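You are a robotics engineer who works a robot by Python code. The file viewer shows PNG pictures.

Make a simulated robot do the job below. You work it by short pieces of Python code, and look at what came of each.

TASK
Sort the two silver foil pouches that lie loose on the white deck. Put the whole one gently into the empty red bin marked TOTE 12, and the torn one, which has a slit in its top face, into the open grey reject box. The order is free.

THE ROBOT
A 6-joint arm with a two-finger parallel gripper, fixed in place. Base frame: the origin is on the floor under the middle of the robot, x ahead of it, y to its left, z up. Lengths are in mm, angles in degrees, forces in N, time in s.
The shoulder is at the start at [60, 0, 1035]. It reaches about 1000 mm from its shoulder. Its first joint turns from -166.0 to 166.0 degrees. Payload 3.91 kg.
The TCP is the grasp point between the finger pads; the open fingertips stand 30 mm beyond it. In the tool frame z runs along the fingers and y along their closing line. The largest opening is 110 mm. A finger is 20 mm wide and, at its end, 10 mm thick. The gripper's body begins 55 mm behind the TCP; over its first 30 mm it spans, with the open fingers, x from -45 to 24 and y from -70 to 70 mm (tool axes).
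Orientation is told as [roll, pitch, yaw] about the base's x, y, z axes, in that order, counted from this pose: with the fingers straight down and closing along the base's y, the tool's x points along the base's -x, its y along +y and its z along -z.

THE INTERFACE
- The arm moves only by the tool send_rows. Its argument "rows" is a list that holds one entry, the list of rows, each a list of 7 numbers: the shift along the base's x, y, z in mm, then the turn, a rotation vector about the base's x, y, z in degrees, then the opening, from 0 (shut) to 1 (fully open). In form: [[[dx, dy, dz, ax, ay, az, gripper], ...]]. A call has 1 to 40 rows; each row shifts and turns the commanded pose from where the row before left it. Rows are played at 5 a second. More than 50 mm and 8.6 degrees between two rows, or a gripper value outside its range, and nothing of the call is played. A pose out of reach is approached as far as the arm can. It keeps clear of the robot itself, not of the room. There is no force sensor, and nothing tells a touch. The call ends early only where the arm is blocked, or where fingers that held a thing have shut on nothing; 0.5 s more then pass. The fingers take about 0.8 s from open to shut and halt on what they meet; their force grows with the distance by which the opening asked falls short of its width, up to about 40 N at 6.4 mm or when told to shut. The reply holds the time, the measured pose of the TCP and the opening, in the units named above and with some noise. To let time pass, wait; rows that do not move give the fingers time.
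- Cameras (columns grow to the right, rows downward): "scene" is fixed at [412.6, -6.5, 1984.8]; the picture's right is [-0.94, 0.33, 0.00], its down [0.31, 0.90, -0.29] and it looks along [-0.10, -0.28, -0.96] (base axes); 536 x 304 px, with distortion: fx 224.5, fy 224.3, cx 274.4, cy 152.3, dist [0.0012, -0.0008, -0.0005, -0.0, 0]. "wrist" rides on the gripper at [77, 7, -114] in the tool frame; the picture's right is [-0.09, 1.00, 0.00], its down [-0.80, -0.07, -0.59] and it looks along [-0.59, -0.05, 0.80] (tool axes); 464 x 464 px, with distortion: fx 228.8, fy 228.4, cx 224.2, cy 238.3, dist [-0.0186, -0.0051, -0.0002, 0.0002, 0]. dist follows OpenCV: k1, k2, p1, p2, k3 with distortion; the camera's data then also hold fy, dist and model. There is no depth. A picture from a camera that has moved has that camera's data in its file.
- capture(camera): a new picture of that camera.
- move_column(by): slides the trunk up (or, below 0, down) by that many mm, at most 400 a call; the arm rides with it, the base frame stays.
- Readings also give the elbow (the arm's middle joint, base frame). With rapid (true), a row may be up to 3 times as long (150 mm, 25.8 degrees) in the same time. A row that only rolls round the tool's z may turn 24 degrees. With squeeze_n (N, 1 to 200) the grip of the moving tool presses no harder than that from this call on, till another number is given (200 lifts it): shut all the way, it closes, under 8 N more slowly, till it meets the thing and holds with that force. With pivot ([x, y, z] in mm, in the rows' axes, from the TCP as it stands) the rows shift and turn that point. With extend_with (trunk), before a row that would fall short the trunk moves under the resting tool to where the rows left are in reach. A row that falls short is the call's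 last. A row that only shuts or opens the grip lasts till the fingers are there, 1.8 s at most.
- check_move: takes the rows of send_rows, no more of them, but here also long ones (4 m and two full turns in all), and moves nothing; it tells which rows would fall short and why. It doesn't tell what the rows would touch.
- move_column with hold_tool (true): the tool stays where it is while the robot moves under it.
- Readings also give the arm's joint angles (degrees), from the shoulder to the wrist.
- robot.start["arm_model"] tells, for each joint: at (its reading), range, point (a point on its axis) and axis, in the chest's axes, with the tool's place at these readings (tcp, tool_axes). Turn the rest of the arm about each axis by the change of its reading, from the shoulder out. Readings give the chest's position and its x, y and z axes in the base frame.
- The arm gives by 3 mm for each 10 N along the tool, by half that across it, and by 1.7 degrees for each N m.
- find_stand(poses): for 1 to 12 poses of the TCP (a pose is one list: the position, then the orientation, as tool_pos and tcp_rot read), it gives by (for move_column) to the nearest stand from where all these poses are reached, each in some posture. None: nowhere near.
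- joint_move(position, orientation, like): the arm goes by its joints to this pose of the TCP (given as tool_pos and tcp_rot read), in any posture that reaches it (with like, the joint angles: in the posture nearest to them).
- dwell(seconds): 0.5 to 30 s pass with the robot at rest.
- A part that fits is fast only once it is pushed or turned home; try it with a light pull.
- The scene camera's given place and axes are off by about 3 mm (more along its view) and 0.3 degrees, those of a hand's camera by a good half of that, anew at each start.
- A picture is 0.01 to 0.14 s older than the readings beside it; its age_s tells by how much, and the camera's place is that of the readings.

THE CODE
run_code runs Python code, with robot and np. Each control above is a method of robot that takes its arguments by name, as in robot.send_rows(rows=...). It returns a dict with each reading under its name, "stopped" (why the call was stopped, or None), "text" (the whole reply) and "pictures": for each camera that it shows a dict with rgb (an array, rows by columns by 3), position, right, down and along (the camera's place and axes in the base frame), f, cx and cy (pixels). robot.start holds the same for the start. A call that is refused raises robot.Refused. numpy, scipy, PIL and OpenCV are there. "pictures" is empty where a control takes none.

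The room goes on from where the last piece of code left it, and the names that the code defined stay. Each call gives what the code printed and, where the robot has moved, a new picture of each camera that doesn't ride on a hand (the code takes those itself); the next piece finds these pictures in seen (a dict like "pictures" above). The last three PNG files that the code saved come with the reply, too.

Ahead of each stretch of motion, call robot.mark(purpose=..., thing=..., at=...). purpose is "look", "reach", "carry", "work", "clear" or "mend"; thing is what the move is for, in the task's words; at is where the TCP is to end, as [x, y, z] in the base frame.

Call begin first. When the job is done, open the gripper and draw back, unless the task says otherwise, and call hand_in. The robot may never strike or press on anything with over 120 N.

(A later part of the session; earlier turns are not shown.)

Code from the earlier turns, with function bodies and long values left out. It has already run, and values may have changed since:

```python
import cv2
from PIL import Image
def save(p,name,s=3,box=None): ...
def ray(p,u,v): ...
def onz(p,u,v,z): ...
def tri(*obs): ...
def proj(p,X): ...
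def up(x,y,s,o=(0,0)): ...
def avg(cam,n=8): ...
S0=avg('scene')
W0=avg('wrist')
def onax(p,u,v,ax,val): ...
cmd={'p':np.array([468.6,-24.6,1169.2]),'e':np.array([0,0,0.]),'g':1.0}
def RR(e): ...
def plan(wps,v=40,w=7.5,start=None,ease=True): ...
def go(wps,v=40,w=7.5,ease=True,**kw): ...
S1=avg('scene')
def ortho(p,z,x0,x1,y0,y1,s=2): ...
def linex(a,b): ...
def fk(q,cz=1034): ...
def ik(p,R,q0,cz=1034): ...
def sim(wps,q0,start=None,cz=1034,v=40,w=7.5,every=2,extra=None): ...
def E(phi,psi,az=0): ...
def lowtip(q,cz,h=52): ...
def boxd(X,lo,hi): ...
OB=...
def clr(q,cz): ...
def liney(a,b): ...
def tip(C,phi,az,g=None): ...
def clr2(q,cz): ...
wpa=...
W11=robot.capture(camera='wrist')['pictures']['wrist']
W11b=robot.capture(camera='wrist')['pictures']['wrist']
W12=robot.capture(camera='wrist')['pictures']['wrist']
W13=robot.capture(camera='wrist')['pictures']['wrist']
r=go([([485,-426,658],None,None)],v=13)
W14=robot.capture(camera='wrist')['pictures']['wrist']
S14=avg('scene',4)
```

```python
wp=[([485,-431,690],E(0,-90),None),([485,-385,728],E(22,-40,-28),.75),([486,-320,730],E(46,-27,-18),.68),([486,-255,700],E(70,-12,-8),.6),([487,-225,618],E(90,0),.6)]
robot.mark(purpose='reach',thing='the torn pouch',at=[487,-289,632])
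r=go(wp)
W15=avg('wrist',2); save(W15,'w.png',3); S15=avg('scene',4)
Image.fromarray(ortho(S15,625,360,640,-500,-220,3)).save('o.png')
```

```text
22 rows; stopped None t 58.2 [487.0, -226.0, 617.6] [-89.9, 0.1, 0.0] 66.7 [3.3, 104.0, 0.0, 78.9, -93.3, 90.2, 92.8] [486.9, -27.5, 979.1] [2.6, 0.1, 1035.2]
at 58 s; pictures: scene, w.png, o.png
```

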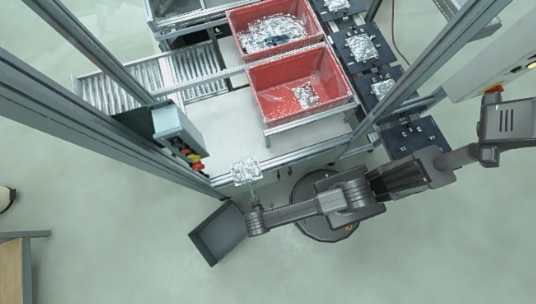

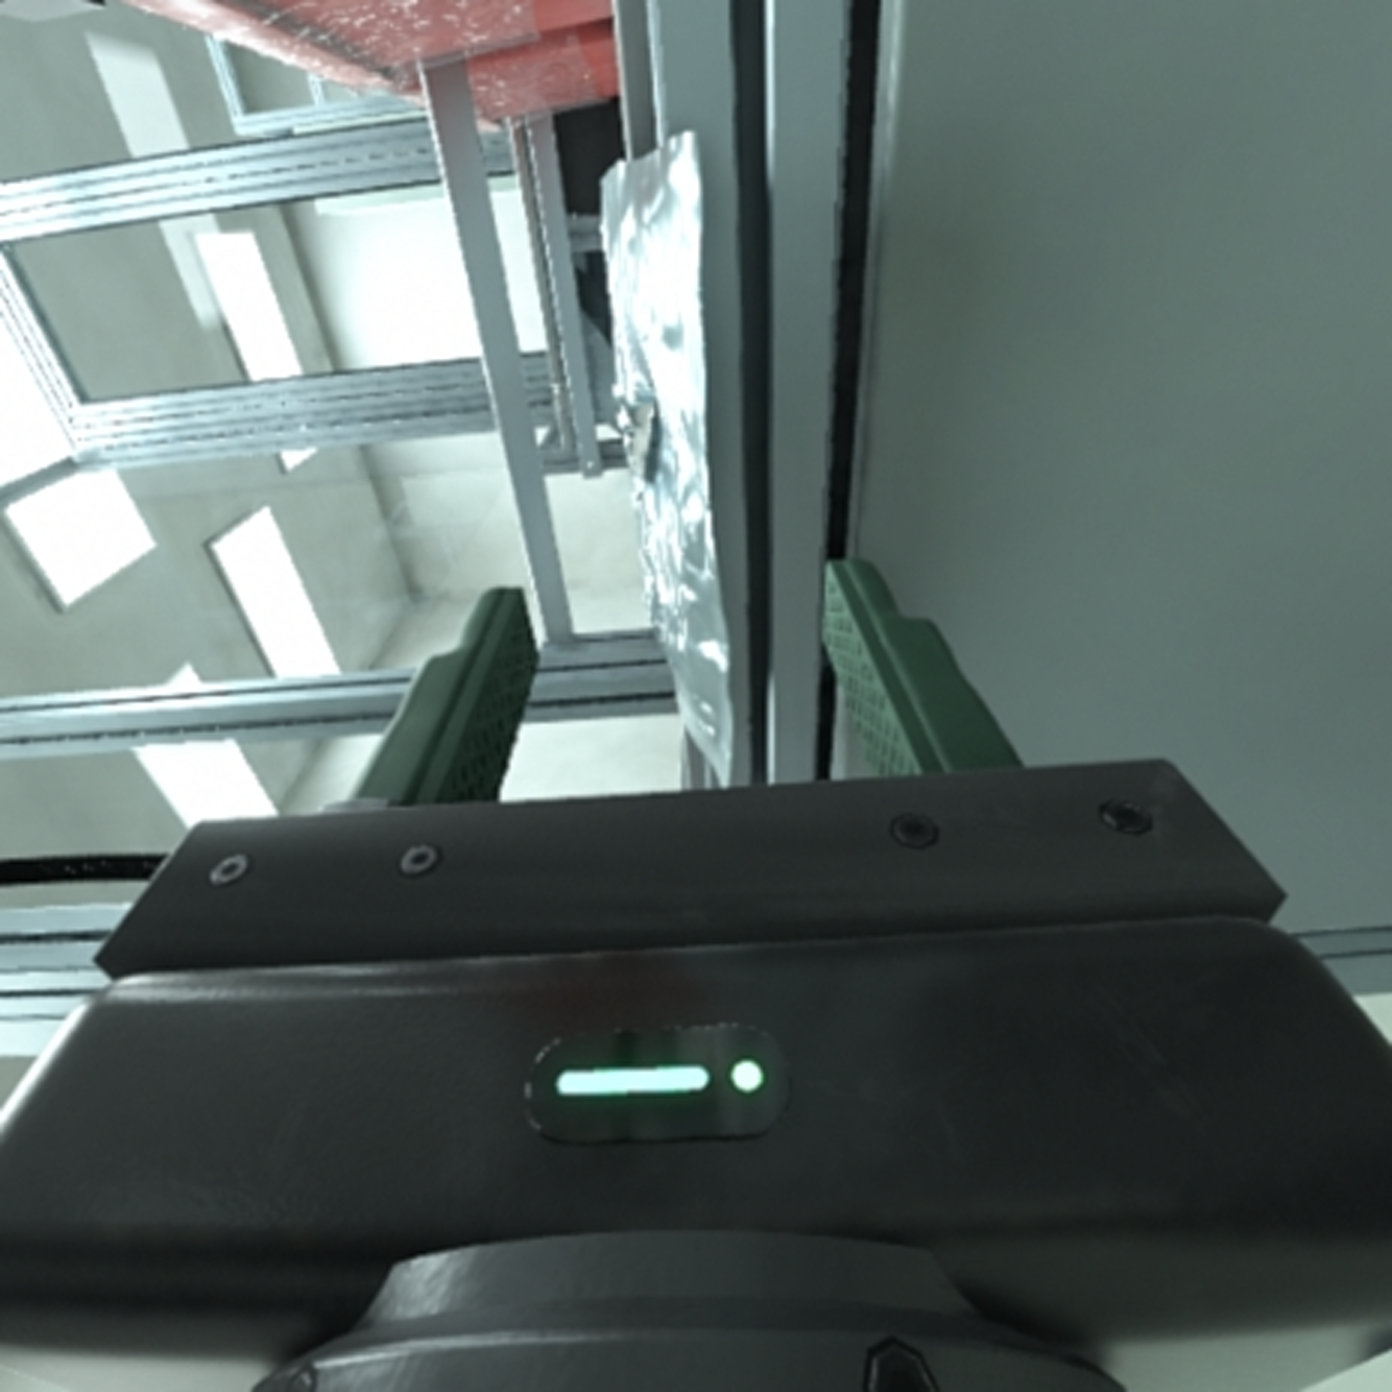

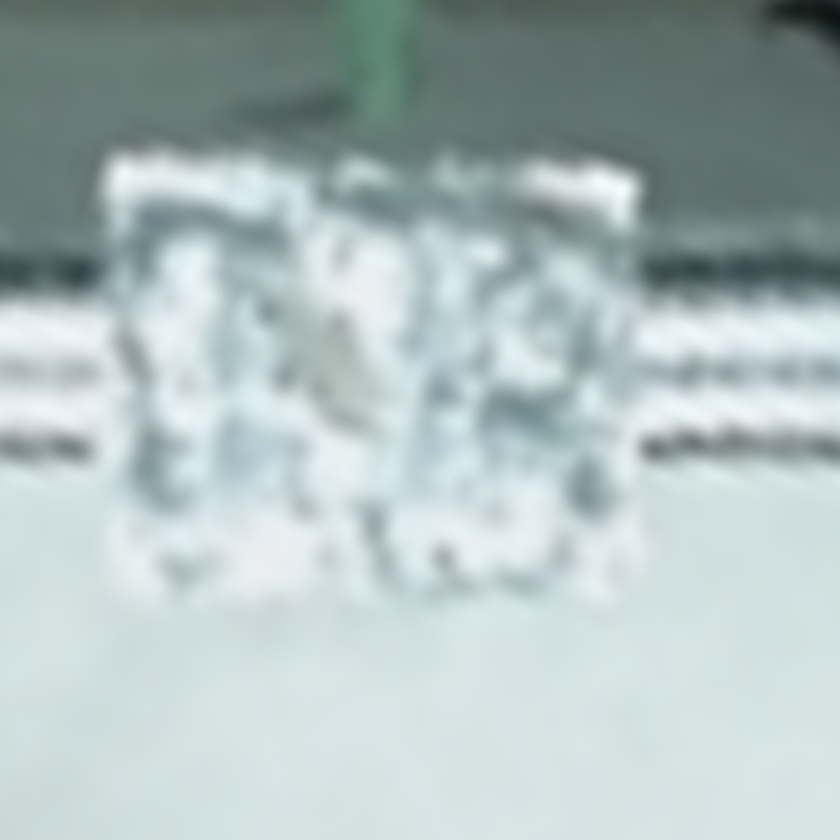

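```python
print([onax(W15,*up(*w,3),1,-277) for w in [(694,131),(706,400),(728,650)]])
robot.mark(purpose='reach',thing='the torn pouch',at=[486,-288,632])
rows,Ee=plan([([486,-288,622],None,None)],v=16)
rows+=[[0,0,5,0,0,0,.45],[0,0,5,0,0,0,.3],[0,0,0,0,0,0,0]]
r=robot.send_rows(rows=[rows],squeeze_n=25); print(r['text'])
cmd['p']=np.array([486,-288,632.]);cmd['g']=0
W16=avg('wrist',2); save(W16,'w.png',2); S16=avg('scene',4)
Image.fromarray(ortho(S16,630,360,640,-500,-220,3)).save('o.png')
Sc=[(178,547),(415,875),(858,472),(600,190)];Wc=[(430,441),(528,398),(459,235),(349,313)]
for s,w in zip(Sc,Wc): print(tri((S1,*up(*s,10,(170,180))),(W0,*up(*w,2))),onz(S1,*up(*s,10,(170,180)),200).round(),onz(W0,*up(*w,2),200).round())
print('floor corners',[onz(S1,*up(*s,10,(170,180)),4).round() for s in [(275,535),(475,815),(628,228)]],onz(W0,*up(434,403,2),4).round(),onz(W0,*up(515,367,2),4).round())
save(W0,'w2.png',10,(160,105,280,230))
```

```text
[array([ 396., -277.,  607.]), array([ 443., -277.,  607.]), array([ 509., -277.,  605.])]
t: 62.7
tool_pos: [484.6, -290.0, 632.4]
tcp_rot: [-89.8, 0.0, -0.1]
opening: 1.9
joint angles: [13.2, 102.0, 0.0, 79.9, -103.2, 90.2, 91.9]
elbow: [479.8, -99.2, 994.2]
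joints allow a turn about the tool's z of: [80.0, -260.0]
trunk travel left (down, up): [-450.0, 90.0]
chest position: [2.5, -0.2, 1035.2]
chest axes: [[1.0, 0.0, -0.0016], [0.0, 1.0, 0.0006], [0.0016, -0.0006, 1.0]]
(array([1059.4, -130.6,  198.6]), [1.0, 1.0]) [1059. -130.  200.] [1058. -131.  200.]
(array([946.6, 140.9, 205.1]), [3.2, 3.2]) [947. 144. 200.] [950. 139. 200.]
(array([574.9, -12.3,  47.9]), [1.8, 1.8]) [562. -13. 200.] [552. -12. 200.]
(array([ 686.9, -276.2,  217.3]), [0.8, 0.8]) [ 689. -279.  200.] [ 692. -280.  200.]
floor corners [array([1052., -126.,    4.]), array([950., 134.,   4.]), array([ 705., -270.,    4.])] [1042. -124.    4.] [946. 128.   4.]
at 63 s; pictures: scene, w.png, o.png, w2.png
```

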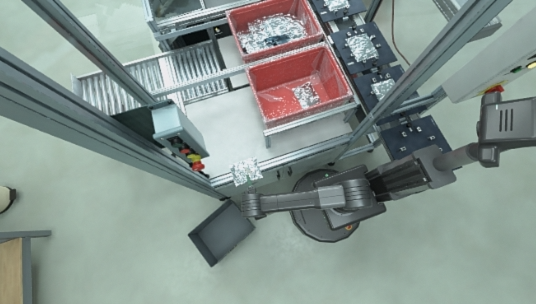

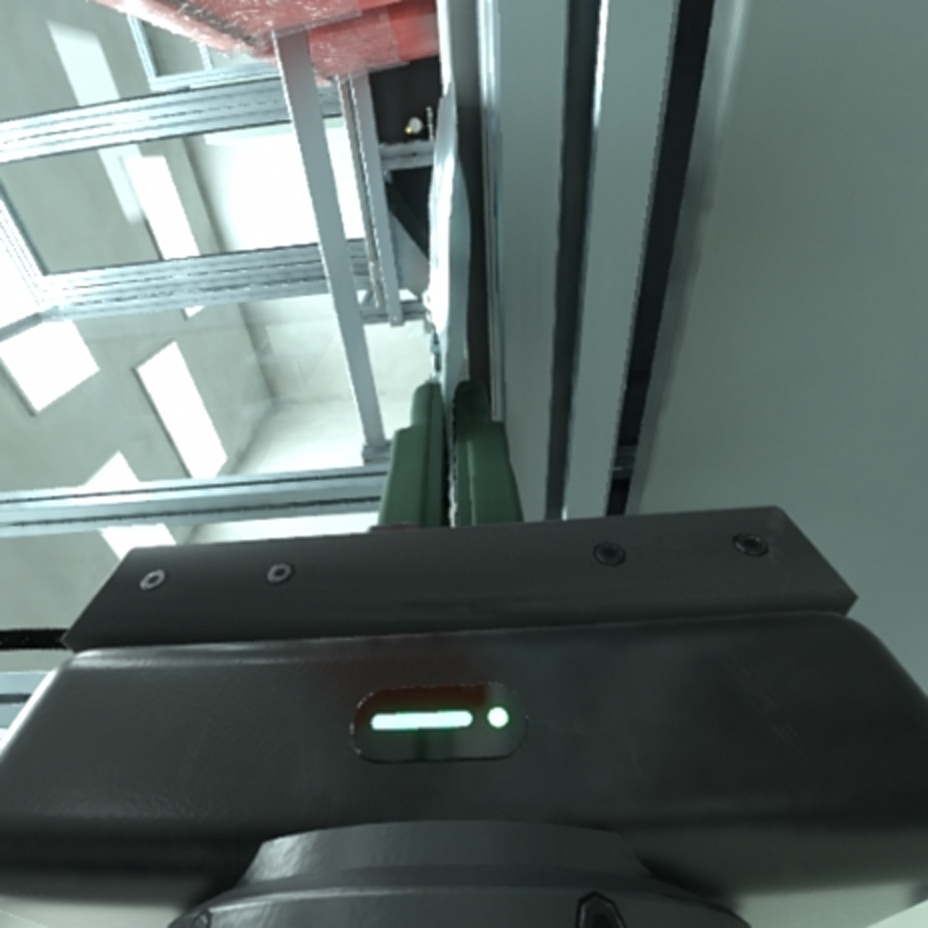

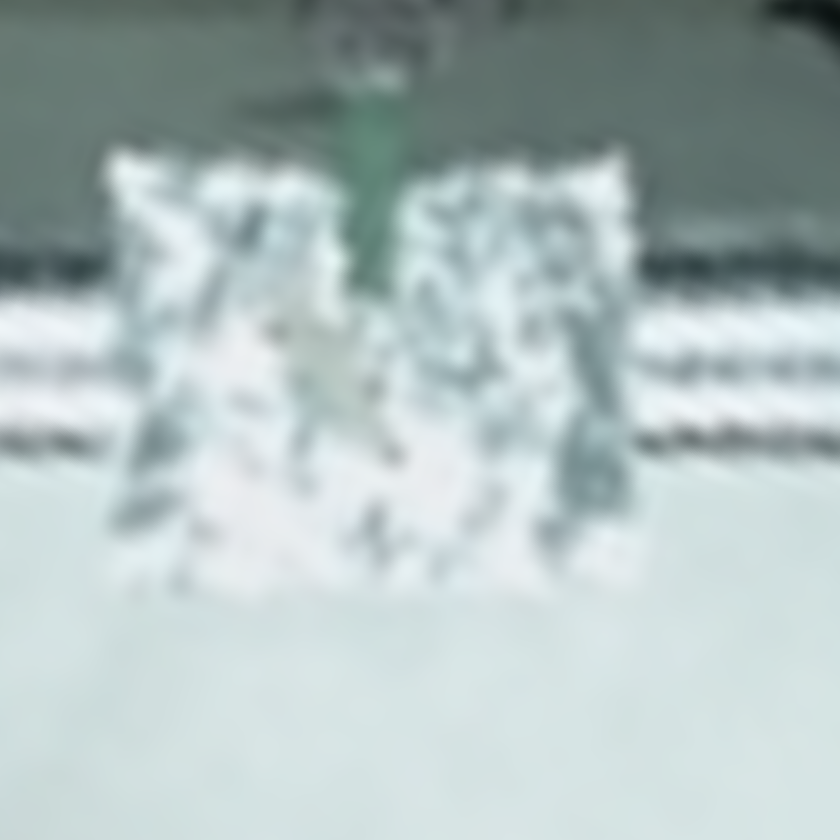

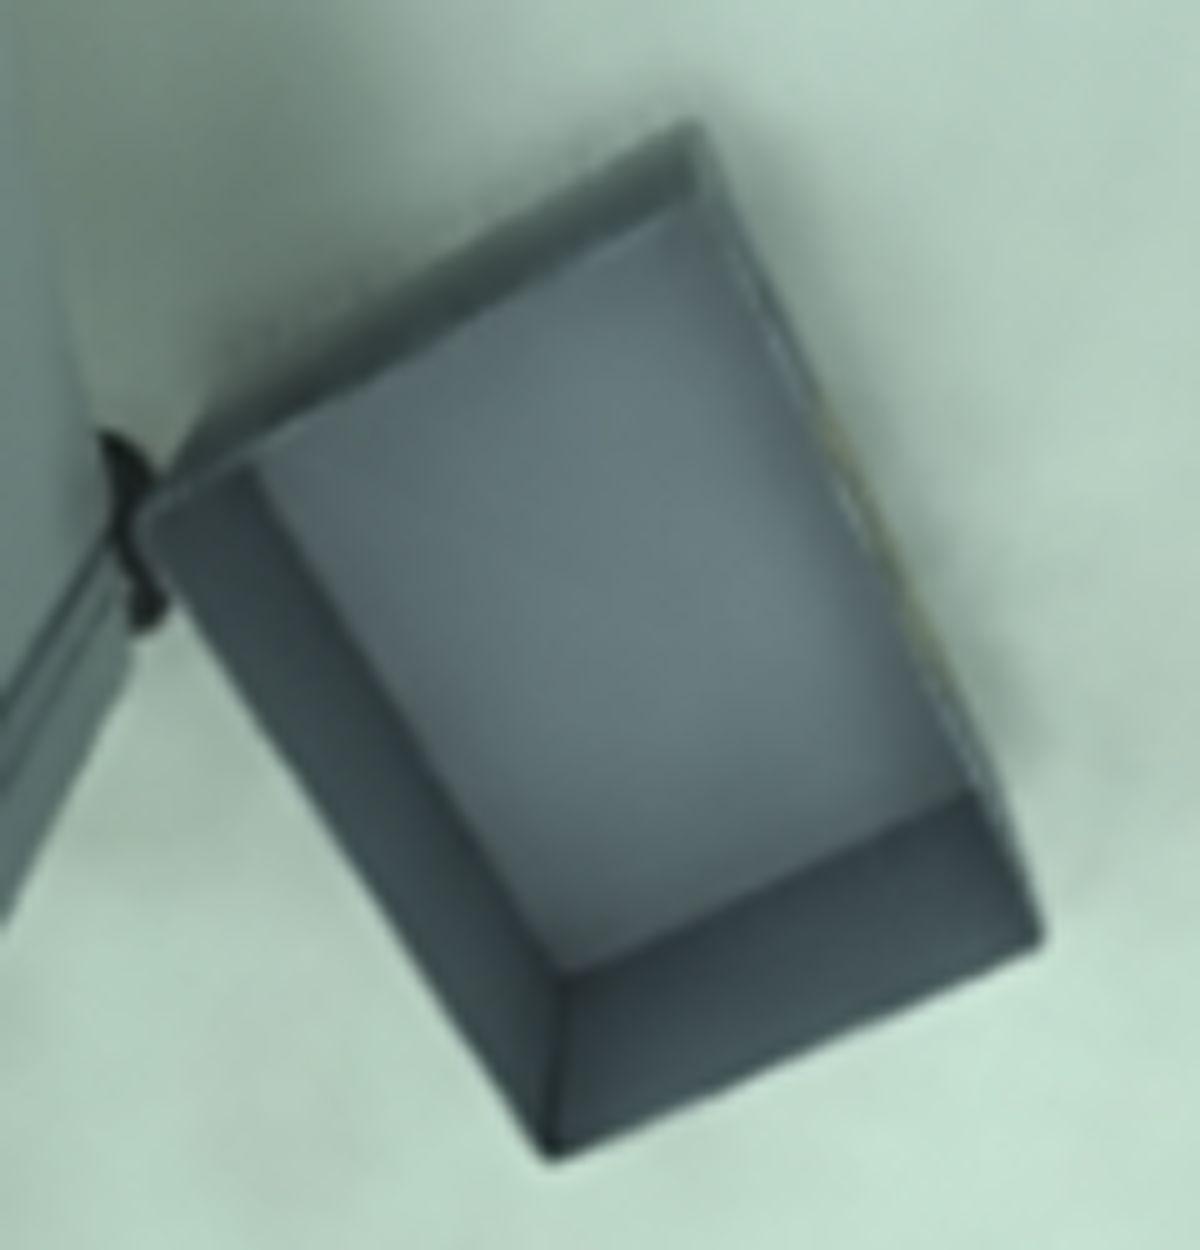

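```python
u=np.array([.927,.374,0]);v=np.array([-.374,.927,0]);Bc=np.array([818,-69,0.])
def B(a,b,z): return Bc+a*u+b*v+[0,0,z]
q0=r['joint angles']
wp=[([488,-275,680],E(90,0,0),None),([560,-170,715],E(72,0,4),None),([680,-110,735],E(45,0,13),None),(B(-62,-15,745),E(22,0,22),None)]
q,c=sim(wp,q0,extra=clr,v=34,w=6.5)
print(robot.check_move(rows=[plan(wp,34,6.5)[0]])['text'])
c['p']=c['p']-[0,0,400]
def inbox(q,cz):
    p,R,P,A=fk(q,cz)
    H=np.array([p+R@np.array(c) for c in [(a,b,z) for a in(-45,24) for b in(-66,66) for z in(-55,-85,-120)]+[(100,7,-105)]])-Bc
    Q=np.array([p+R@np.array([a,15,126]) for a in(-88,88)])-Bc
    return 'hand u',(H@u).min().round(),'v',(H@v).min().round(),(H@v).max().round(),'tip',(Q@u).round(),(Q@v)[0].round(),Q[0,2].round()
wd=[(B(-62,-45,170),E(22,0,22),None),(B(-62,-58,124),E(22,0,22),None),(B(-62,-15,92),E(22,0,22),None),(B(-62,2,68),E(22,0,22),None)]
q,c=sim(wd,q,start=c,cz=634,extra=inbox,v=22)
print(robot.find_stand(poses=[list(map(float,np.r_[w[0],w[1]])) for w in wd])['text'])
```

```text
0 [ 486. -286.  645.] [  13.  100.   82. -103.   90.   92.] dq 2 err 0.0 wrist [486. -81. 645.] ((126, 'deck'), (0, 'deck'))
2 [ 491. -267.  687.] [  10.   95.   87. -100.   90.   92.] dq 3 err 0.0 wrist [491. -62. 689.] ((158, 'deck'), (13, 'deck'))
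4 [ 525. -210.  706.] [  1.  88.  90. -93.  81.  88.] dq 6 err 0.0 wrist [518.  -7. 739.] ((222, 'deck'), (62, 'deck'))
6 [ 571. -162.  718.] [ -4.  82.  88. -87.  70.  80.] dq 5 err 0.0 wrist [555.  30. 789.] ((274, 'deck'), (54, 'deck'))
8 [ 624. -128.  727.] [ -6.  78.  83. -81.  59.  68.] dq 6 err 0.0 wrist [598.  43. 837.] ((289, 'post'), (72, 'deck'))
10 [ 678. -110.  735.] [ -5.  76.  76. -70.  49.  51.] dq 9 err 0.0 wrist [645.  32. 878.] ((282, 'post'), (94, 'deck'))
12 [ 724. -107.  741.] [ -4.  75.  66. -53.  43.  28.] dq 13 err 0.0 wrist [690.   2. 911.] ((266, 'post'), (109, 'deck'))
14 [ 759. -106.  744.] [ -2.  77.  55. -33.  45.   4.] dq 10 err 0.0 wrist [729. -28. 932.] ((252, 'post'), (124, 'deck'))
15 [ 766. -106.  745.] [ -2.  77.  52. -29.  47.  -1.] dq 5 err 0.0 wrist [737. -35. 935.] ((249, 'post'), (127, 'deck'))
every row is in reach
0 [ 766. -107.  338.] [ -2.  78.  52. -29.  46.  -0.] dq 1 err 0.0 wrist [738. -36. 528.] ('hand u', np.float64(-162.0), 'v', np.float64(-56.0), np.float64(90.0), 'tip', array([  26., -150.]), np.float64(-49.0), np.float64(215.0))
2 [ 768. -110.  303.] [ -2.  82.  50. -30.  45.   0.] dq 2 err 0.0 wrist [739. -39. 493.] ('hand u', np.float64(-162.0), 'v', np.float64(-60.0), np.float64(86.0), 'tip', array([  26., -150.]), np.float64(-53.0), np.float64(181.0))
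4 [ 770. -116.  263.] [ -1.  87.  46. -31.  43.   1.] dq 2 err 0.0 wrist [741. -45. 453.] ('hand u', np.float64(-162.0), 'v', np.float64(-67.0), np.float64(80.0), 'tip', array([  26., -150.]), np.float64(-59.0), np.float64(140.0))
6 [ 773. -123.  223.] [ -0.  92.  41. -31.  43.   0.] dq 3 err 0.0 wrist [744. -52. 413.] ('hand u', np.float64(-162.0), 'v', np.float64(-74.0), np.float64(72.0), 'tip', array([  26., -150.]), np.float64(-67.0), np.float64(100.0))
8 [ 776. -131.  183.] [  0.  97.  35. -31.  43.  -1.] dq 3 err 0.0 wrist [747. -60. 373.] ('hand u', np.float64(-162.0), 'v', np.float64(-83.0), np.float64(64.0), 'tip', array([  26., -150.]), np.float64(-75.0), np.float64(60.0))
10 [ 781. -142.  142.] [  1. 104.  26. -29.  45.  -3.] dq 5 err 0.0 wrist [752. -71. 332.] ('hand u', np.float64(-162.0), 'v', np.float64(-95.0), np.float64(52.0), 'tip', array([  26., -150.]), np.float64(-87.0), np.float64(19.0))
12 [ 778. -136.  111.] [  1. 109.  21. -29.  45.  -3.] dq 1 err 0.0 wrist [749. -65. 301.] ('hand u', np.float64(-162.0), 'v', np.float64(-87.0), np.float64(59.0), 'tip', array([  26., -150.]), np.float64(-80.0), np.float64(-11.0))
14 [ 764. -101.   86.] [ -2. 110.  23. -31.  43.   2.] dq 2 err 0.0 wrist [735. -30. 276.] ('hand u', np.float64(-162.0), 'v', np.float64(-50.0), np.float64(96.0), 'tip', array([  26., -150.]), np.float64(-43.0), np.float64(-36.0))
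16 [760. -90.  68.] [ -3. 112.  21. -31.  44.   3.] dq 1 err 0.0 wrist [731. -19. 258.] ('hand u', np.float64(-162.0), 'v', np.float64(-39.0), np.float64(108.0), 'tip', array([  26., -150.]), np.float64(-31.0), np.float64(-54.0))
by: None
at 63 s; pictures: scene
```

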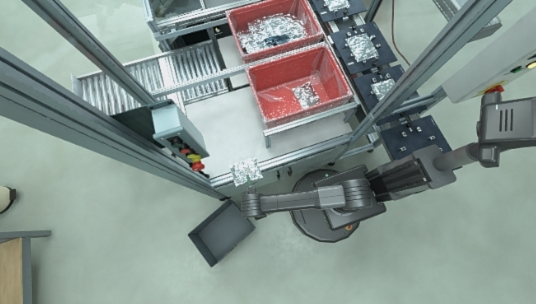

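```python
for a,b,z in [(-62,-15,345),(-62,-30,250),(-62,-45,170),(-62,-58,124),(-62,-15,92),(-62,2,68),(-80,2,90),(-300,0,68)]:
    print(a,b,z,[robot.find_stand(poses=[list(map(float,np.r_[B(a,b,z),e]))])['text'] for e in (E(22,0,22),E(22,-40,62),E(0,0,22))])
```

```text
-62 -15 345 ['by: -400.0', 'by: -400.0', 'by: -400.0']
-62 -30 250 ['by: -400.0', 'by: -400.0', 'by: -400.0']
-62 -45 170 ['by: -400.0', 'by: -400.0', 'by: None']
-62 -58 124 ['by: None', 'by: -400.0', 'by: None']
-62 -15 92 ['by: None', 'by: -400.0', 'by: None']
-62 2 68 ['by: None', 'by: -400.0', 'by: None']
-80 2 90 ['by: -400.0', 'by: -400.0', 'by: None']
-300 0 68 ['by: -400.0', 'by: -400.0', 'by: -400.0']
at 63 s; pictures: scene
```

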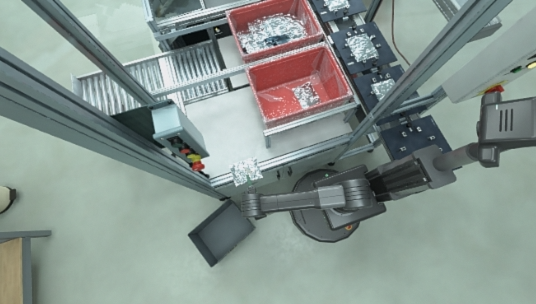

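```python
robot.mark(purpose='carry',thing='the torn pouch',at=list(map(float,B(-62,2,68))))
wp=[([488,-277,682],E(90,0,0),None),([555,-175,715],E(72,0,4),None),([680,-115,725],E(45,0,13),None),(B(-62,-22,725),E(22,0,22),None)]
r=go(wp,v=32,w=6)
W17=avg('wrist',2); S17=avg('scene',2)
im=cv2.resize(W17['rgb'],None,fx=3,fy=3,interpolation=cv2.INTER_CUBIC)
for z,col in ((200,(255,255,0)),(4,(0,255,255))):
    for a in(-200,200):
        for b in(-147,147): cv2.circle(im,tuple(((proj(W17,B(a,b,z))[0]+.5)*3).astype(int)),5,col,1)
Image.fromarray(im).save('w.png')
```

```text
17 rows; stopped None t 66.7 [768.7, -113.6, 724.8] [-21.9, -0.1, 22.1] 1.9 [-1.2, 79.4, 0.0, 50.9, -29.4, 45.4, -0.7] [472.9, 11.0, 1164.2] [2.2, -0.4, 1035.0]
at 67 s; pictures: scene, w.png
```

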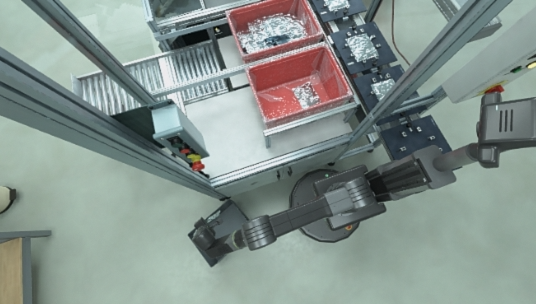

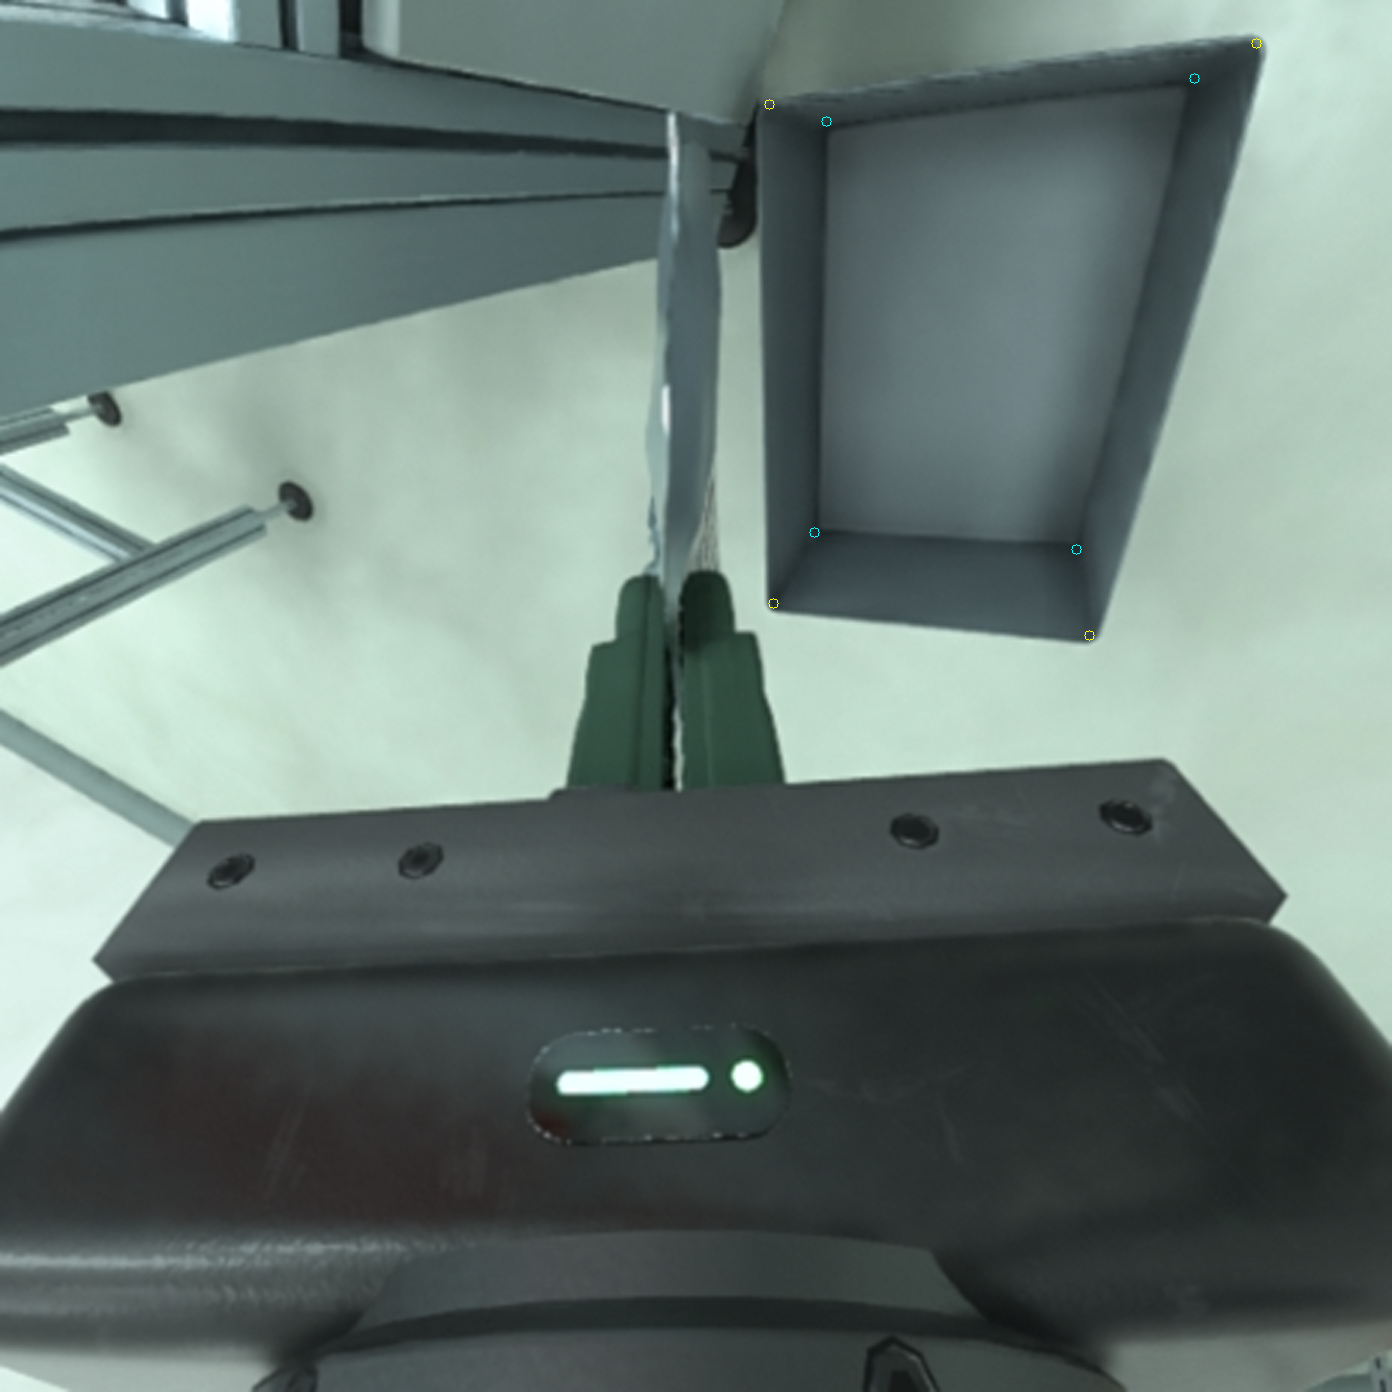

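```python
robot.mark(purpose='carry',thing='the torn pouch',at=list(map(float,B(-62,2,68))))
r=robot.move_column(by=-400); print(r['text'])
cmd['p']=cmd['p']-[0,0,400]; print(cmd)
W18=avg('wrist',2)
im=cv2.resize(W18['rgb'],None,fx=3,fy=3,interpolation=cv2.INTER_CUBIC)
for z,col in ((200,(255,255,0)),(4,(0,255,255))):
    for a in(0,100,200):
        for b in(-147,147): cv2.circle(im,tuple(((proj(W18,B(a,b,z))[0]+.5)*3).astype(int)),5,col,1)
Image.fromarray(im).save('w.png')
wd=[(B(-62,-45,170),E(22,0,22),None),(B(-62,-55,124),E(22,0,22),None),(B(-62,-13,92),E(22,0,22),None),(B(-62,4,66),E(22,0,22),None)]
print(robot.check_move(rows=[plan(wd,20)[0]])['text'])
```

```text
t: 73.2
tool_pos: [767.5, -114.0, 324.5]
tcp_rot: [-21.9, -0.1, 22.1]
opening: 1.9
joint angles: [-1.2, 79.5, 0.0, 50.7, -29.3, 45.5, -0.7]
elbow: [472.0, 9.8, 762.9]
trunk travel left (down, up): [-50.0, 490.0]
chest position: [1.7, -0.6, 636.7]
chest axes: [[1.0, 0.0, -0.0022], [0.0, 1.0, 0.0001], [0.0022, -0.0001, 1.0]]
{'p': array([ 768.754, -112.582,  325.   ]), 'e': array([-22.,   0.,  22.]), 'g': np.float64(0.0)}
every row is in reach
at 73 s; pictures: scene, w.png
```

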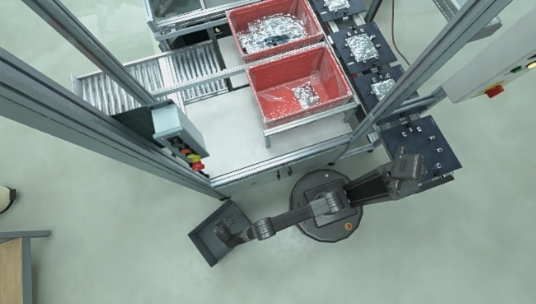

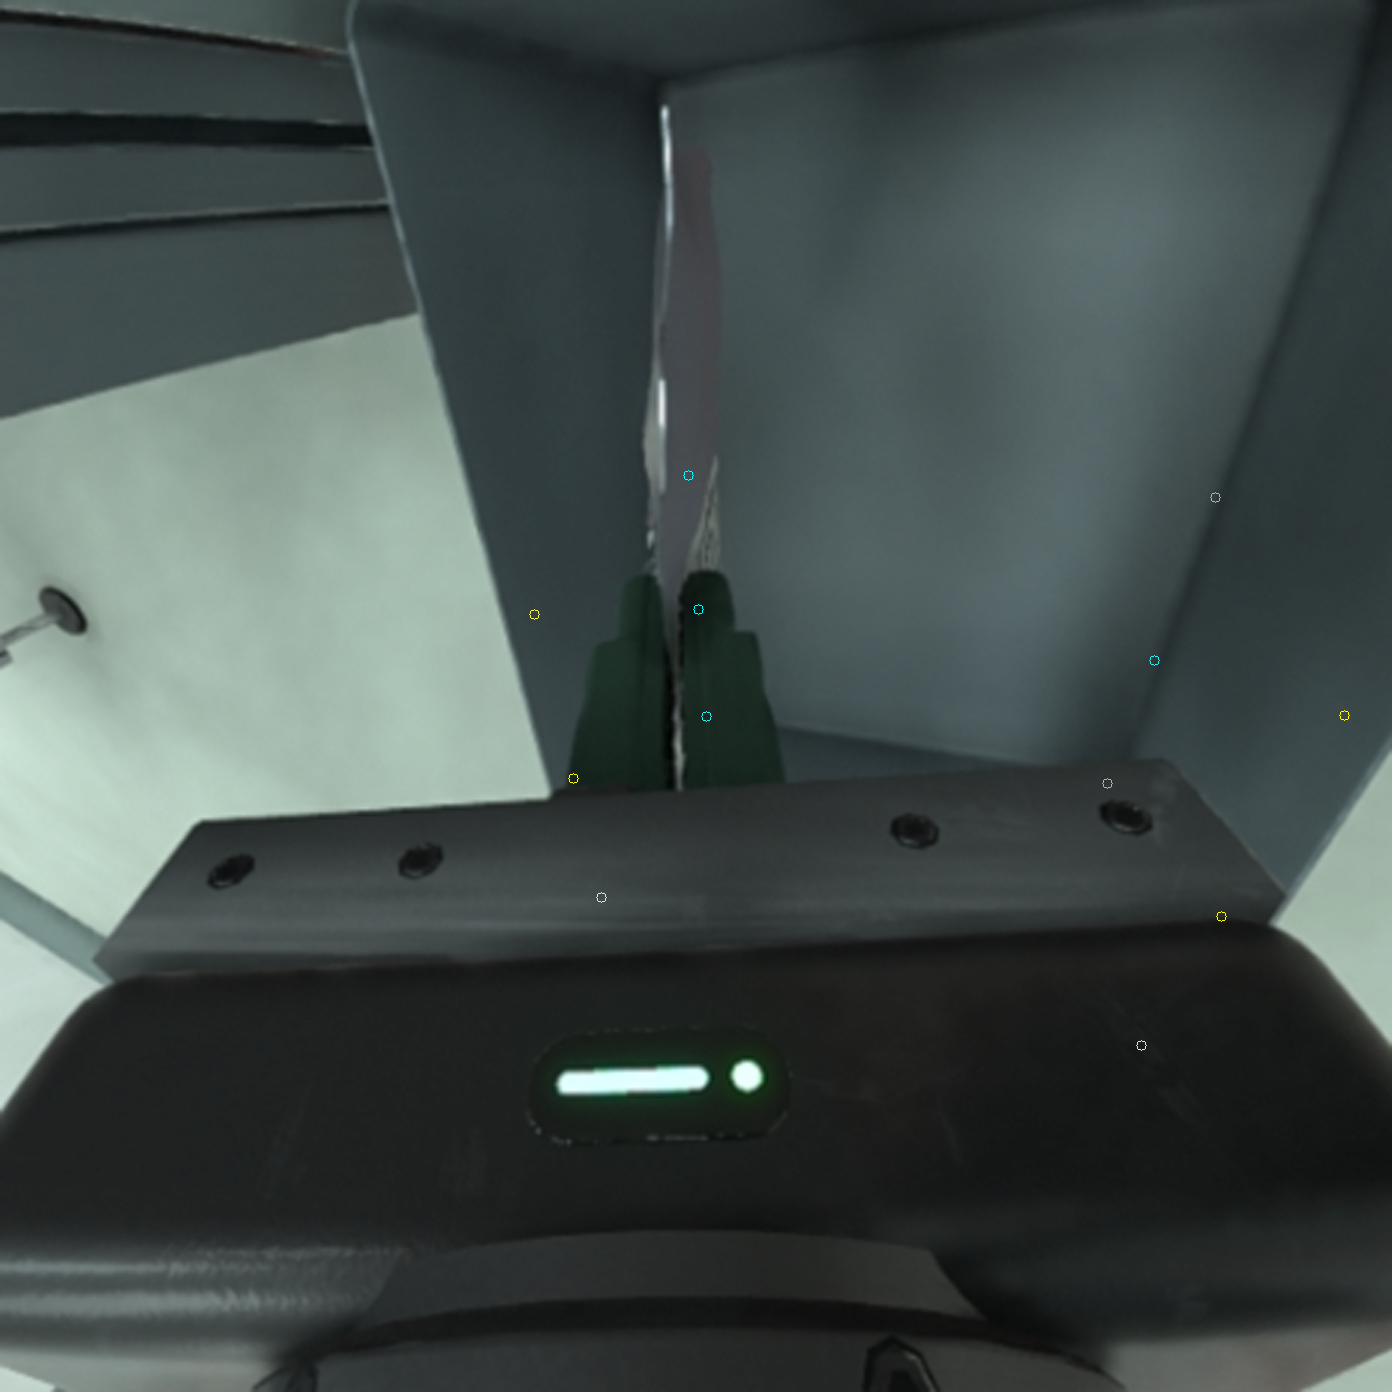

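```python
for n,a,b in [('rimD',(758,100),(351,10)),('floorD',(829,130),(662,85)),('floorB',(1078,543),(1115,775))]:
    X,e=tri((W17,*up(*a,3)),(W18,*up(*b,3))); print(n,X,e,round((X-Bc)@u),round((X-Bc)@v))
for w in [(758,100),(1264,40),(1094,642),(770,610)]:
    X=onz(W17,*up(*w,3),220); print(round((X-Bc)@u),round((X-Bc)@v))
q,e=ik(B(-60,4,70),RR(E(22,0,22)),r['joint angles'],636); p,R,P,A=fk(q,636)
for n,X in [('wrist',P[5]),('plate',P[5]+95*A[5]),('j4',P[4]),('cam',p+R@np.array([77,7,-114]))]: print(n,round((X-Bc)@u),round((X-Bc)@v),round(X[2]))
print(q,A[5])
```

```text
rimD [ 689.3 -284.7  212.9] [1.8, 1.8] -200 -152
floorD [ 691.5 -272.7   13.4] [1.1, 1.1] -193 -142
floorB [941.  141.    3.8] [1.1, 1.1] 193 149
-201 -149
-199 147
195 149
198 -144
wrist -60 81 260
plate -65 169 225
j4 -234 198 402
cam -137 53 173
[ -3.43549251 112.6764308    0.          20.11136597 -30.6159712   44.19081229   3.07992776] [-0.39659902  0.83829789 -0.37399362]
at 73 s; pictures: none, as the robot has not moved
```

```python
def fore(q,cz):
    p,R,P,A=fk(q,cz); n=np.cross(A[4],A[5]); T=np.linspace(0,2*np.pi,24)
    X=[P[5]+l*A[5]+45*(np.cos(t)*A[4]+np.sin(t)*n) for l in(-45,0,35,65,100) for t in T]
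    X+=[P[5]+l*A[5]+h*n-s*A[4] for l in(30,65,100) for h in(-38,0,38) for s in np.linspace(0,300,31)]
    return np.array(X)
def rimclr(q,cz):
    X=fore(q,cz)-Bc; Y=np.c_[X@u,X@v,X[:,2]]
    return round(min(boxd(Y,[-203,145,0],[203,153,220]).min(),boxd(Y,[-203,-153,0],[-195,153,220]).min()))
for phi,b,z in [(22,4,70),(22,-35,110),(14,-18,88),(12,-15,85),(10,-15,80),(10,-20,88)]:
    q,e=ik(B(-66,b,z),RR(E(phi,0,22)),r['joint angles'],636); print(phi,b,z,q.round(),round(e),rimclr(q,636))
print('past tote clearance',boxd(fore([81.9,89.6,0.0,39.9,-40.7,63.0,31.1],1034),*OB['rimF']).min())
wd=[(B(-66,-58,190),E(19,0,22),None),(B(-66,-72,134),E(17,0,22),None),(B(-66,-36,106),E(14,0,22),None),(B(-66,-18,84),E(11,0,22),None)]
q,c=sim(wd,r['joint angles'],cz=636,v=20,extra=lambda q,cz:(rimclr(q,cz),*[x for x in inbox(q,cz)]),every=1)
print(robot.check_move(rows=[plan(wd,20)[0]])['text'])
```

```text
22 4 70 [ -3. 112.   0.  23. -32.  43.   4.] 0 3
22 -35 110 [ -0. 107.   0.  25. -30.  43.  -0.] 0 26
14 -18 88 [  0. 110.   0.  18. -18.  48. -11.] 0 23
12 -15 85 [  0. 111.   0.  16. -15.  49. -13.] 0 25
10 -15 80 [  1. 112.   0.  13. -12.  51. -16.] 0 29
10 -20 88 [  1. 111.   0.  14. -12.  51. -16.] 0 37
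past tote clearance 0.0
0 [ 769. -114.  319.] [ -1.  81.  50. -29.  45.  -1.] dq 1 err 0.0 wrist [740. -43. 509.] (210, 'hand u', np.float64(-162.0), 'v', np.float64(-64.0), np.float64(82.0), 'tip', array([  26., -150.]), np.float64(-57.0), np.float64(196.0))
1 [ 770. -118.  306.] [ -1.  82.  49. -29.  45.  -1.] dq 2 err 0.0 wrist [741. -48. 496.] (198, 'hand u', np.float64(-163.0), 'v', np.float64(-68.0), np.float64(78.0), 'tip', array([  25., -151.]), np.float64(-60.0), np.float64(183.0))
2 [ 771. -123.  287.] [ -0.  84.  47. -29.  44.  -2.] dq 2 err 0.0 wrist [743. -54. 478.] (181, 'hand u', np.float64(-164.0), 'v', np.float64(-74.0), np.float64(73.0), 'tip', array([  24., -152.]), np.float64(-64.0), np.float64(164.0))
3 [ 772. -128.  268.] [  0.  87.  45. -28.  44.  -2.] dq 2 err 0.0 wrist [745. -60. 460.] (165, 'hand u', np.float64(-164.0), 'v', np.float64(-79.0), np.float64(67.0), 'tip', array([  24., -152.]), np.float64(-69.0), np.float64(145.0))
4 [ 774. -133.  250.] [  1.  89.  42. -28.  44.  -3.] dq 2 err 0.0 wrist [747. -66. 442.] (149, 'hand u', np.float64(-165.0), 'v', np.float64(-85.0), np.float64(62.0), 'tip', array([  23., -153.]), np.float64(-73.0), np.float64(127.0))
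5 [ 775. -137.  231.] [  1.  91.  40. -27.  44.  -4.] dq 3 err 0.0 wrist [749. -72. 424.] (134, 'hand u', np.float64(-165.0), 'v', np.float64(-90.0), np.float64(56.0), 'tip', array([  23., -153.]), np.float64(-77.0), np.float64(108.0))
6 [ 777. -142.  213.] [  2.  94.  37. -26.  44.  -6.] dq 3 err 0.0 wrist [751. -78. 406.] (120, 'hand u', np.float64(-166.0), 'v', np.float64(-96.0), np.float64(50.0), 'tip', array([  22., -154.]), np.float64(-80.0), np.float64(89.0))
7 [ 778. -147.  194.] [  2.  97.  33. -25.  45.  -7.] dq 3 err 0.0 wrist [753. -84. 388.] (108, 'hand u', np.float64(-166.0), 'v', np.float64(-101.0), np.float64(45.0), 'tip', array([  22., -154.]), np.float64(-84.0), np.float64(70.0))
8 [ 780. -152.  175.] [  3. 100.  29. -24.  46.  -9.] dq 4 err 0.0 wrist [756. -91. 369.] (97, 'hand u', np.float64(-166.0), 'v', np.float64(-107.0), np.float64(38.0), 'tip', array([  22., -154.]), np.float64(-88.0), np.float64(50.0))
9 [ 782. -157.  155.] [  3. 103.  24. -22.  47. -11.] dq 5 err 0.0 wrist [759. -99. 350.] (89, 'hand u', np.float64(-166.0), 'v', np.float64(-114.0), np.float64(31.0), 'tip', array([  22., -154.]), np.float64(-93.0), np.float64(30.0))
10 [ 784. -160.  137.] [  3. 106.  19. -21.  49. -13.] dq 5 err 0.0 wrist [ 761. -104.  333.] (83, 'hand u', np.float64(-166.0), 'v', np.float64(-119.0), np.float64(27.0), 'tip', array([  22., -154.]), np.float64(-95.0), np.float64(12.0))
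11 [ 781. -154.  124.] [  3. 108.  17. -19.  50. -13.] dq 2 err 0.0 wrist [ 760. -101.  321.] (74, 'hand u', np.float64(-166.0), 'v', np.float64(-113.0), np.float64(32.0), 'tip', array([  22., -154.]), np.float64(-86.0), np.float64(-1.0))
12 [ 774. -136.  113.] [  2. 108.  18. -18.  49. -13.] dq 1 err 0.0 wrist [754. -87. 311.] (56, 'hand u', np.float64(-166.0), 'v', np.float64(-95.0), np.float64(49.0), 'tip', array([  22., -154.]), np.float64(-64.0), np.float64(-13.0))
13 [ 768. -122.  100.] [  1. 109.  18. -16.  49. -13.] dq 2 err 0.0 wrist [751. -78. 300.] (42, 'hand u', np.float64(-166.0), 'v', np.float64(-82.0), np.float64(61.0), 'tip', array([  22., -154.]), np.float64(-45.0), np.float64(-26.0))
14 [ 765. -114.   90.] [  1. 111.  16. -14.  50. -14.] dq 2 err 0.0 wrist [749. -75. 290.] (34, 'hand u', np.float64(-166.0), 'v', np.float64(-75.0), np.float64(67.0), 'tip', array([  22., -154.]), np.float64(-33.0), np.float64(-37.0))
15 [ 764. -110.   84.] [  1. 112.  15. -13.  50. -15.] dq 1 err 0.0 wrist [749. -74. 285.] (31, 'hand u', np.float64(-166.0), 'v', np.float64(-72.0), np.float64(70.0), 'tip', array([  22., -154.]), np.float64(-27.0), np.float64(-43.0))
every row is in reach
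at 73 s; pictures: scene
```

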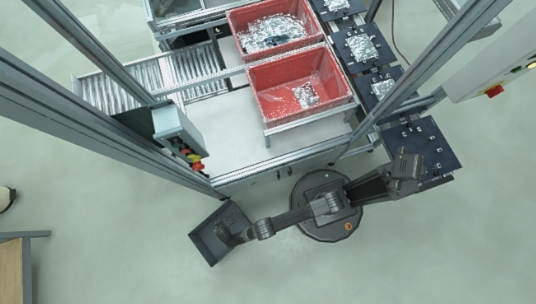

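```python
robot.mark(purpose='carry',thing='the torn pouch',at=list(map(float,B(-66,-16,84))))
wd=[(B(-66,-58,190),E(19,0,22),None),(B(-66,-72,134),E(17,0,22),None),(B(-66,-36,106),E(14,0,22),None),(B(-66,-16,84),E(11,0,22),None)]
r=go(wd,v=20)
W19=avg('wrist',2); g=(255*(W19['rgb']/255.)**.6).astype(np.uint8); save(g,'w.png',2.5); S19=avg('scene',2); save(S19,'s.png',8,(170,180,320,280))
```

```text
16 rows; stopped None t 76.8 [762.0, -109.5, 84.1] [-11.1, -0.3, 22.2] 1.9 [0.8, 110.4, 0.0, 16.8, -13.4, 48.8, -14.4] [480.1, -4.8, 533.4] [1.7, -0.6, 636.7]
at 77 s; pictures: scene, w.png, s.png
```

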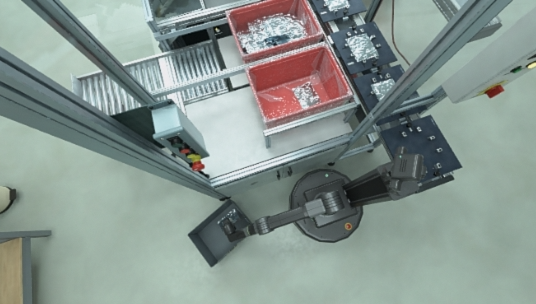

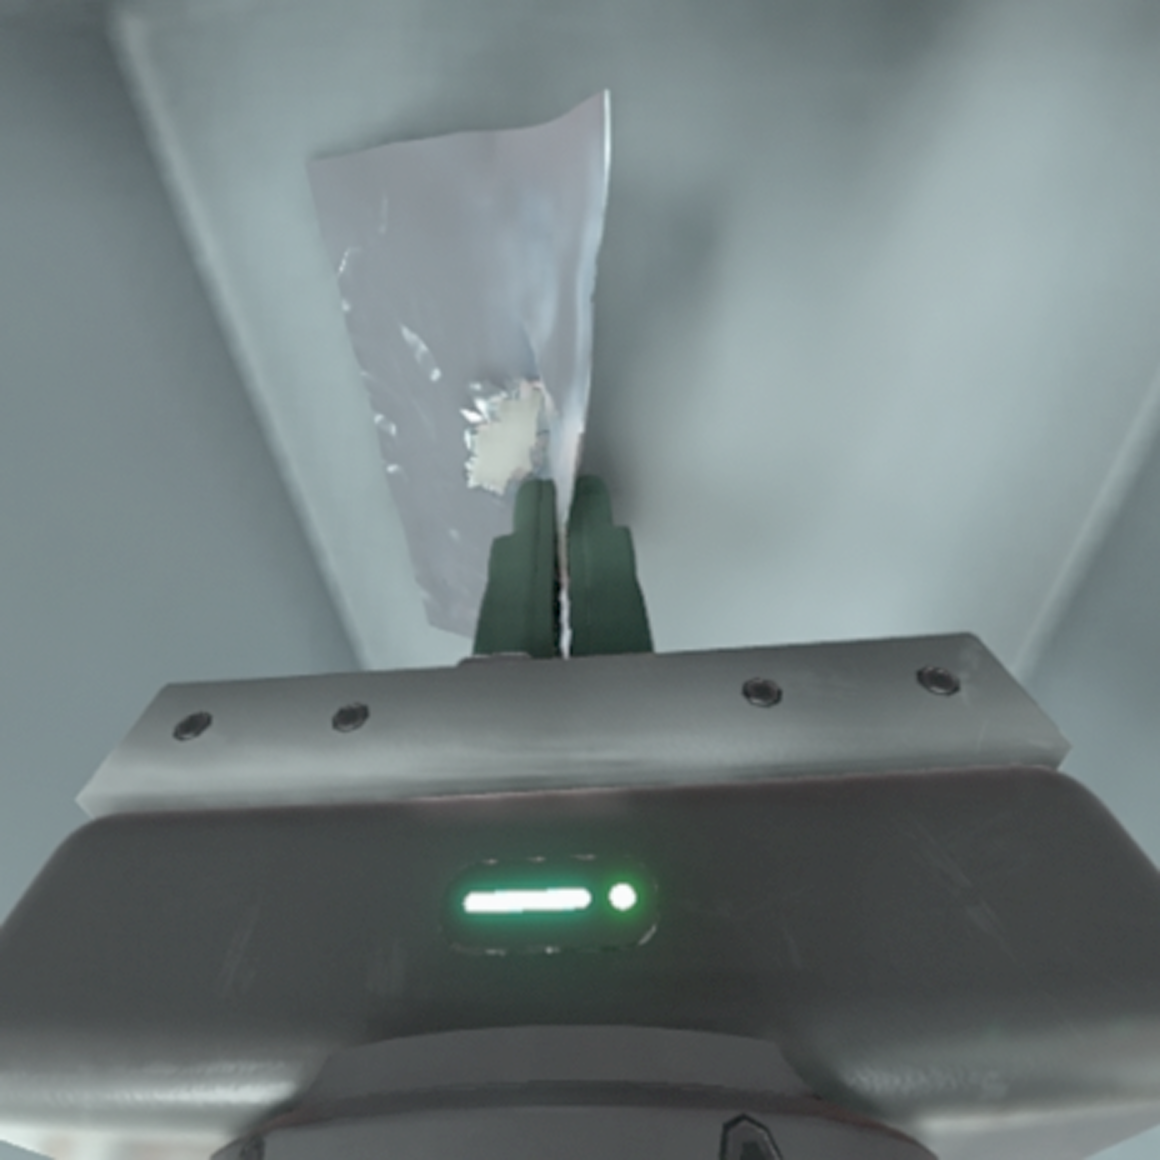

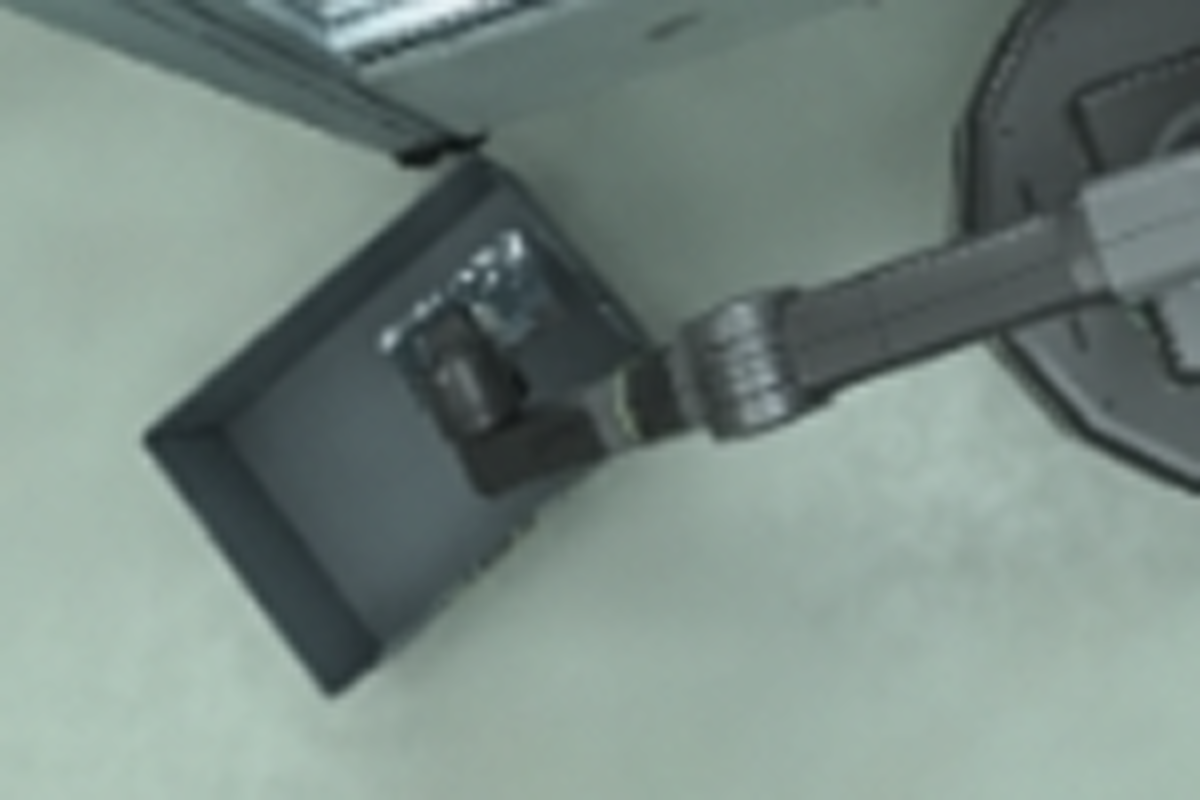

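```python
robot.mark(purpose='clear',thing='the torn pouch',at=list(map(float,B(-80,0,400))))
rows=[[0,0,0,0,0,0,g] for g in (.2,.45,.7,.9)]
c={'p':cmd['p'],'e':cmd['e'],'g':.9}
r2,Ee=plan([(B(-66,-5,170),None,1),(B(-80,0,400),None,1)],start=c,v=36)
rows+=r2
t=robot.check_move(rows=[rows])['text']; assert 'every row' in t,t
r=robot.send_rows(rows=[rows]); print(r['text'])
cmd['p'],cmd['e'],cmd['g']=Ee[:3],Ee[3:6],Ee[6]
W20=avg('wrist',2); save(W20,'w.png',2.5); S20=avg('scene',8)
save(np.hstack([S0['rgb'][0:280,160:380],S20['rgb'][0:280,160:380]]),'s.png',4)
def shift(a,b,box):
    f=lambda p: cv2.cvtColor(p['rgb'][box[1]:box[3],box[0]:box[2]],cv2.COLOR_RGB2GRAY).astype(np.float32)
    M=np.eye(2,3,dtype=np.float32); return cv2.findTransformECC(f(a),f(b),M,cv2.MOTION_TRANSLATION)[1][:,2]
print('tote px',shift(S0,S20,(250,95,290,126)),shift(S0,S20,(325,60,358,104)),'box px',shift(S1,S20,(182,222,215,272)))
```

```text
t: 81.0
tool_pos: [742.9, -99.3, 400.0]
tcp_rot: [-10.9, 0.1, 22.1]
opening: 109.9
joint angles: [0.0, 69.8, 0.0, 53.6, -12.7, 53.0, -14.9]
elbow: [446.1, -0.8, 831.8]
joints allow a turn about the tool's z of: [180.0, -150.0]
trunk travel left (down, up): [-50.0, 490.0]
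chest position: [1.6, -0.6, 636.7]
chest axes: [[1.0, 0.0, -0.002], [0.0, 1.0, 0.0001], [0.002, -0.0001, 1.0]]
tote px [0.00015287 0.02201612] [-0.00292707  0.00380433] box px [0.10477935 0.04160424]
at 81 s; pictures: scene, w.png, s.png
```

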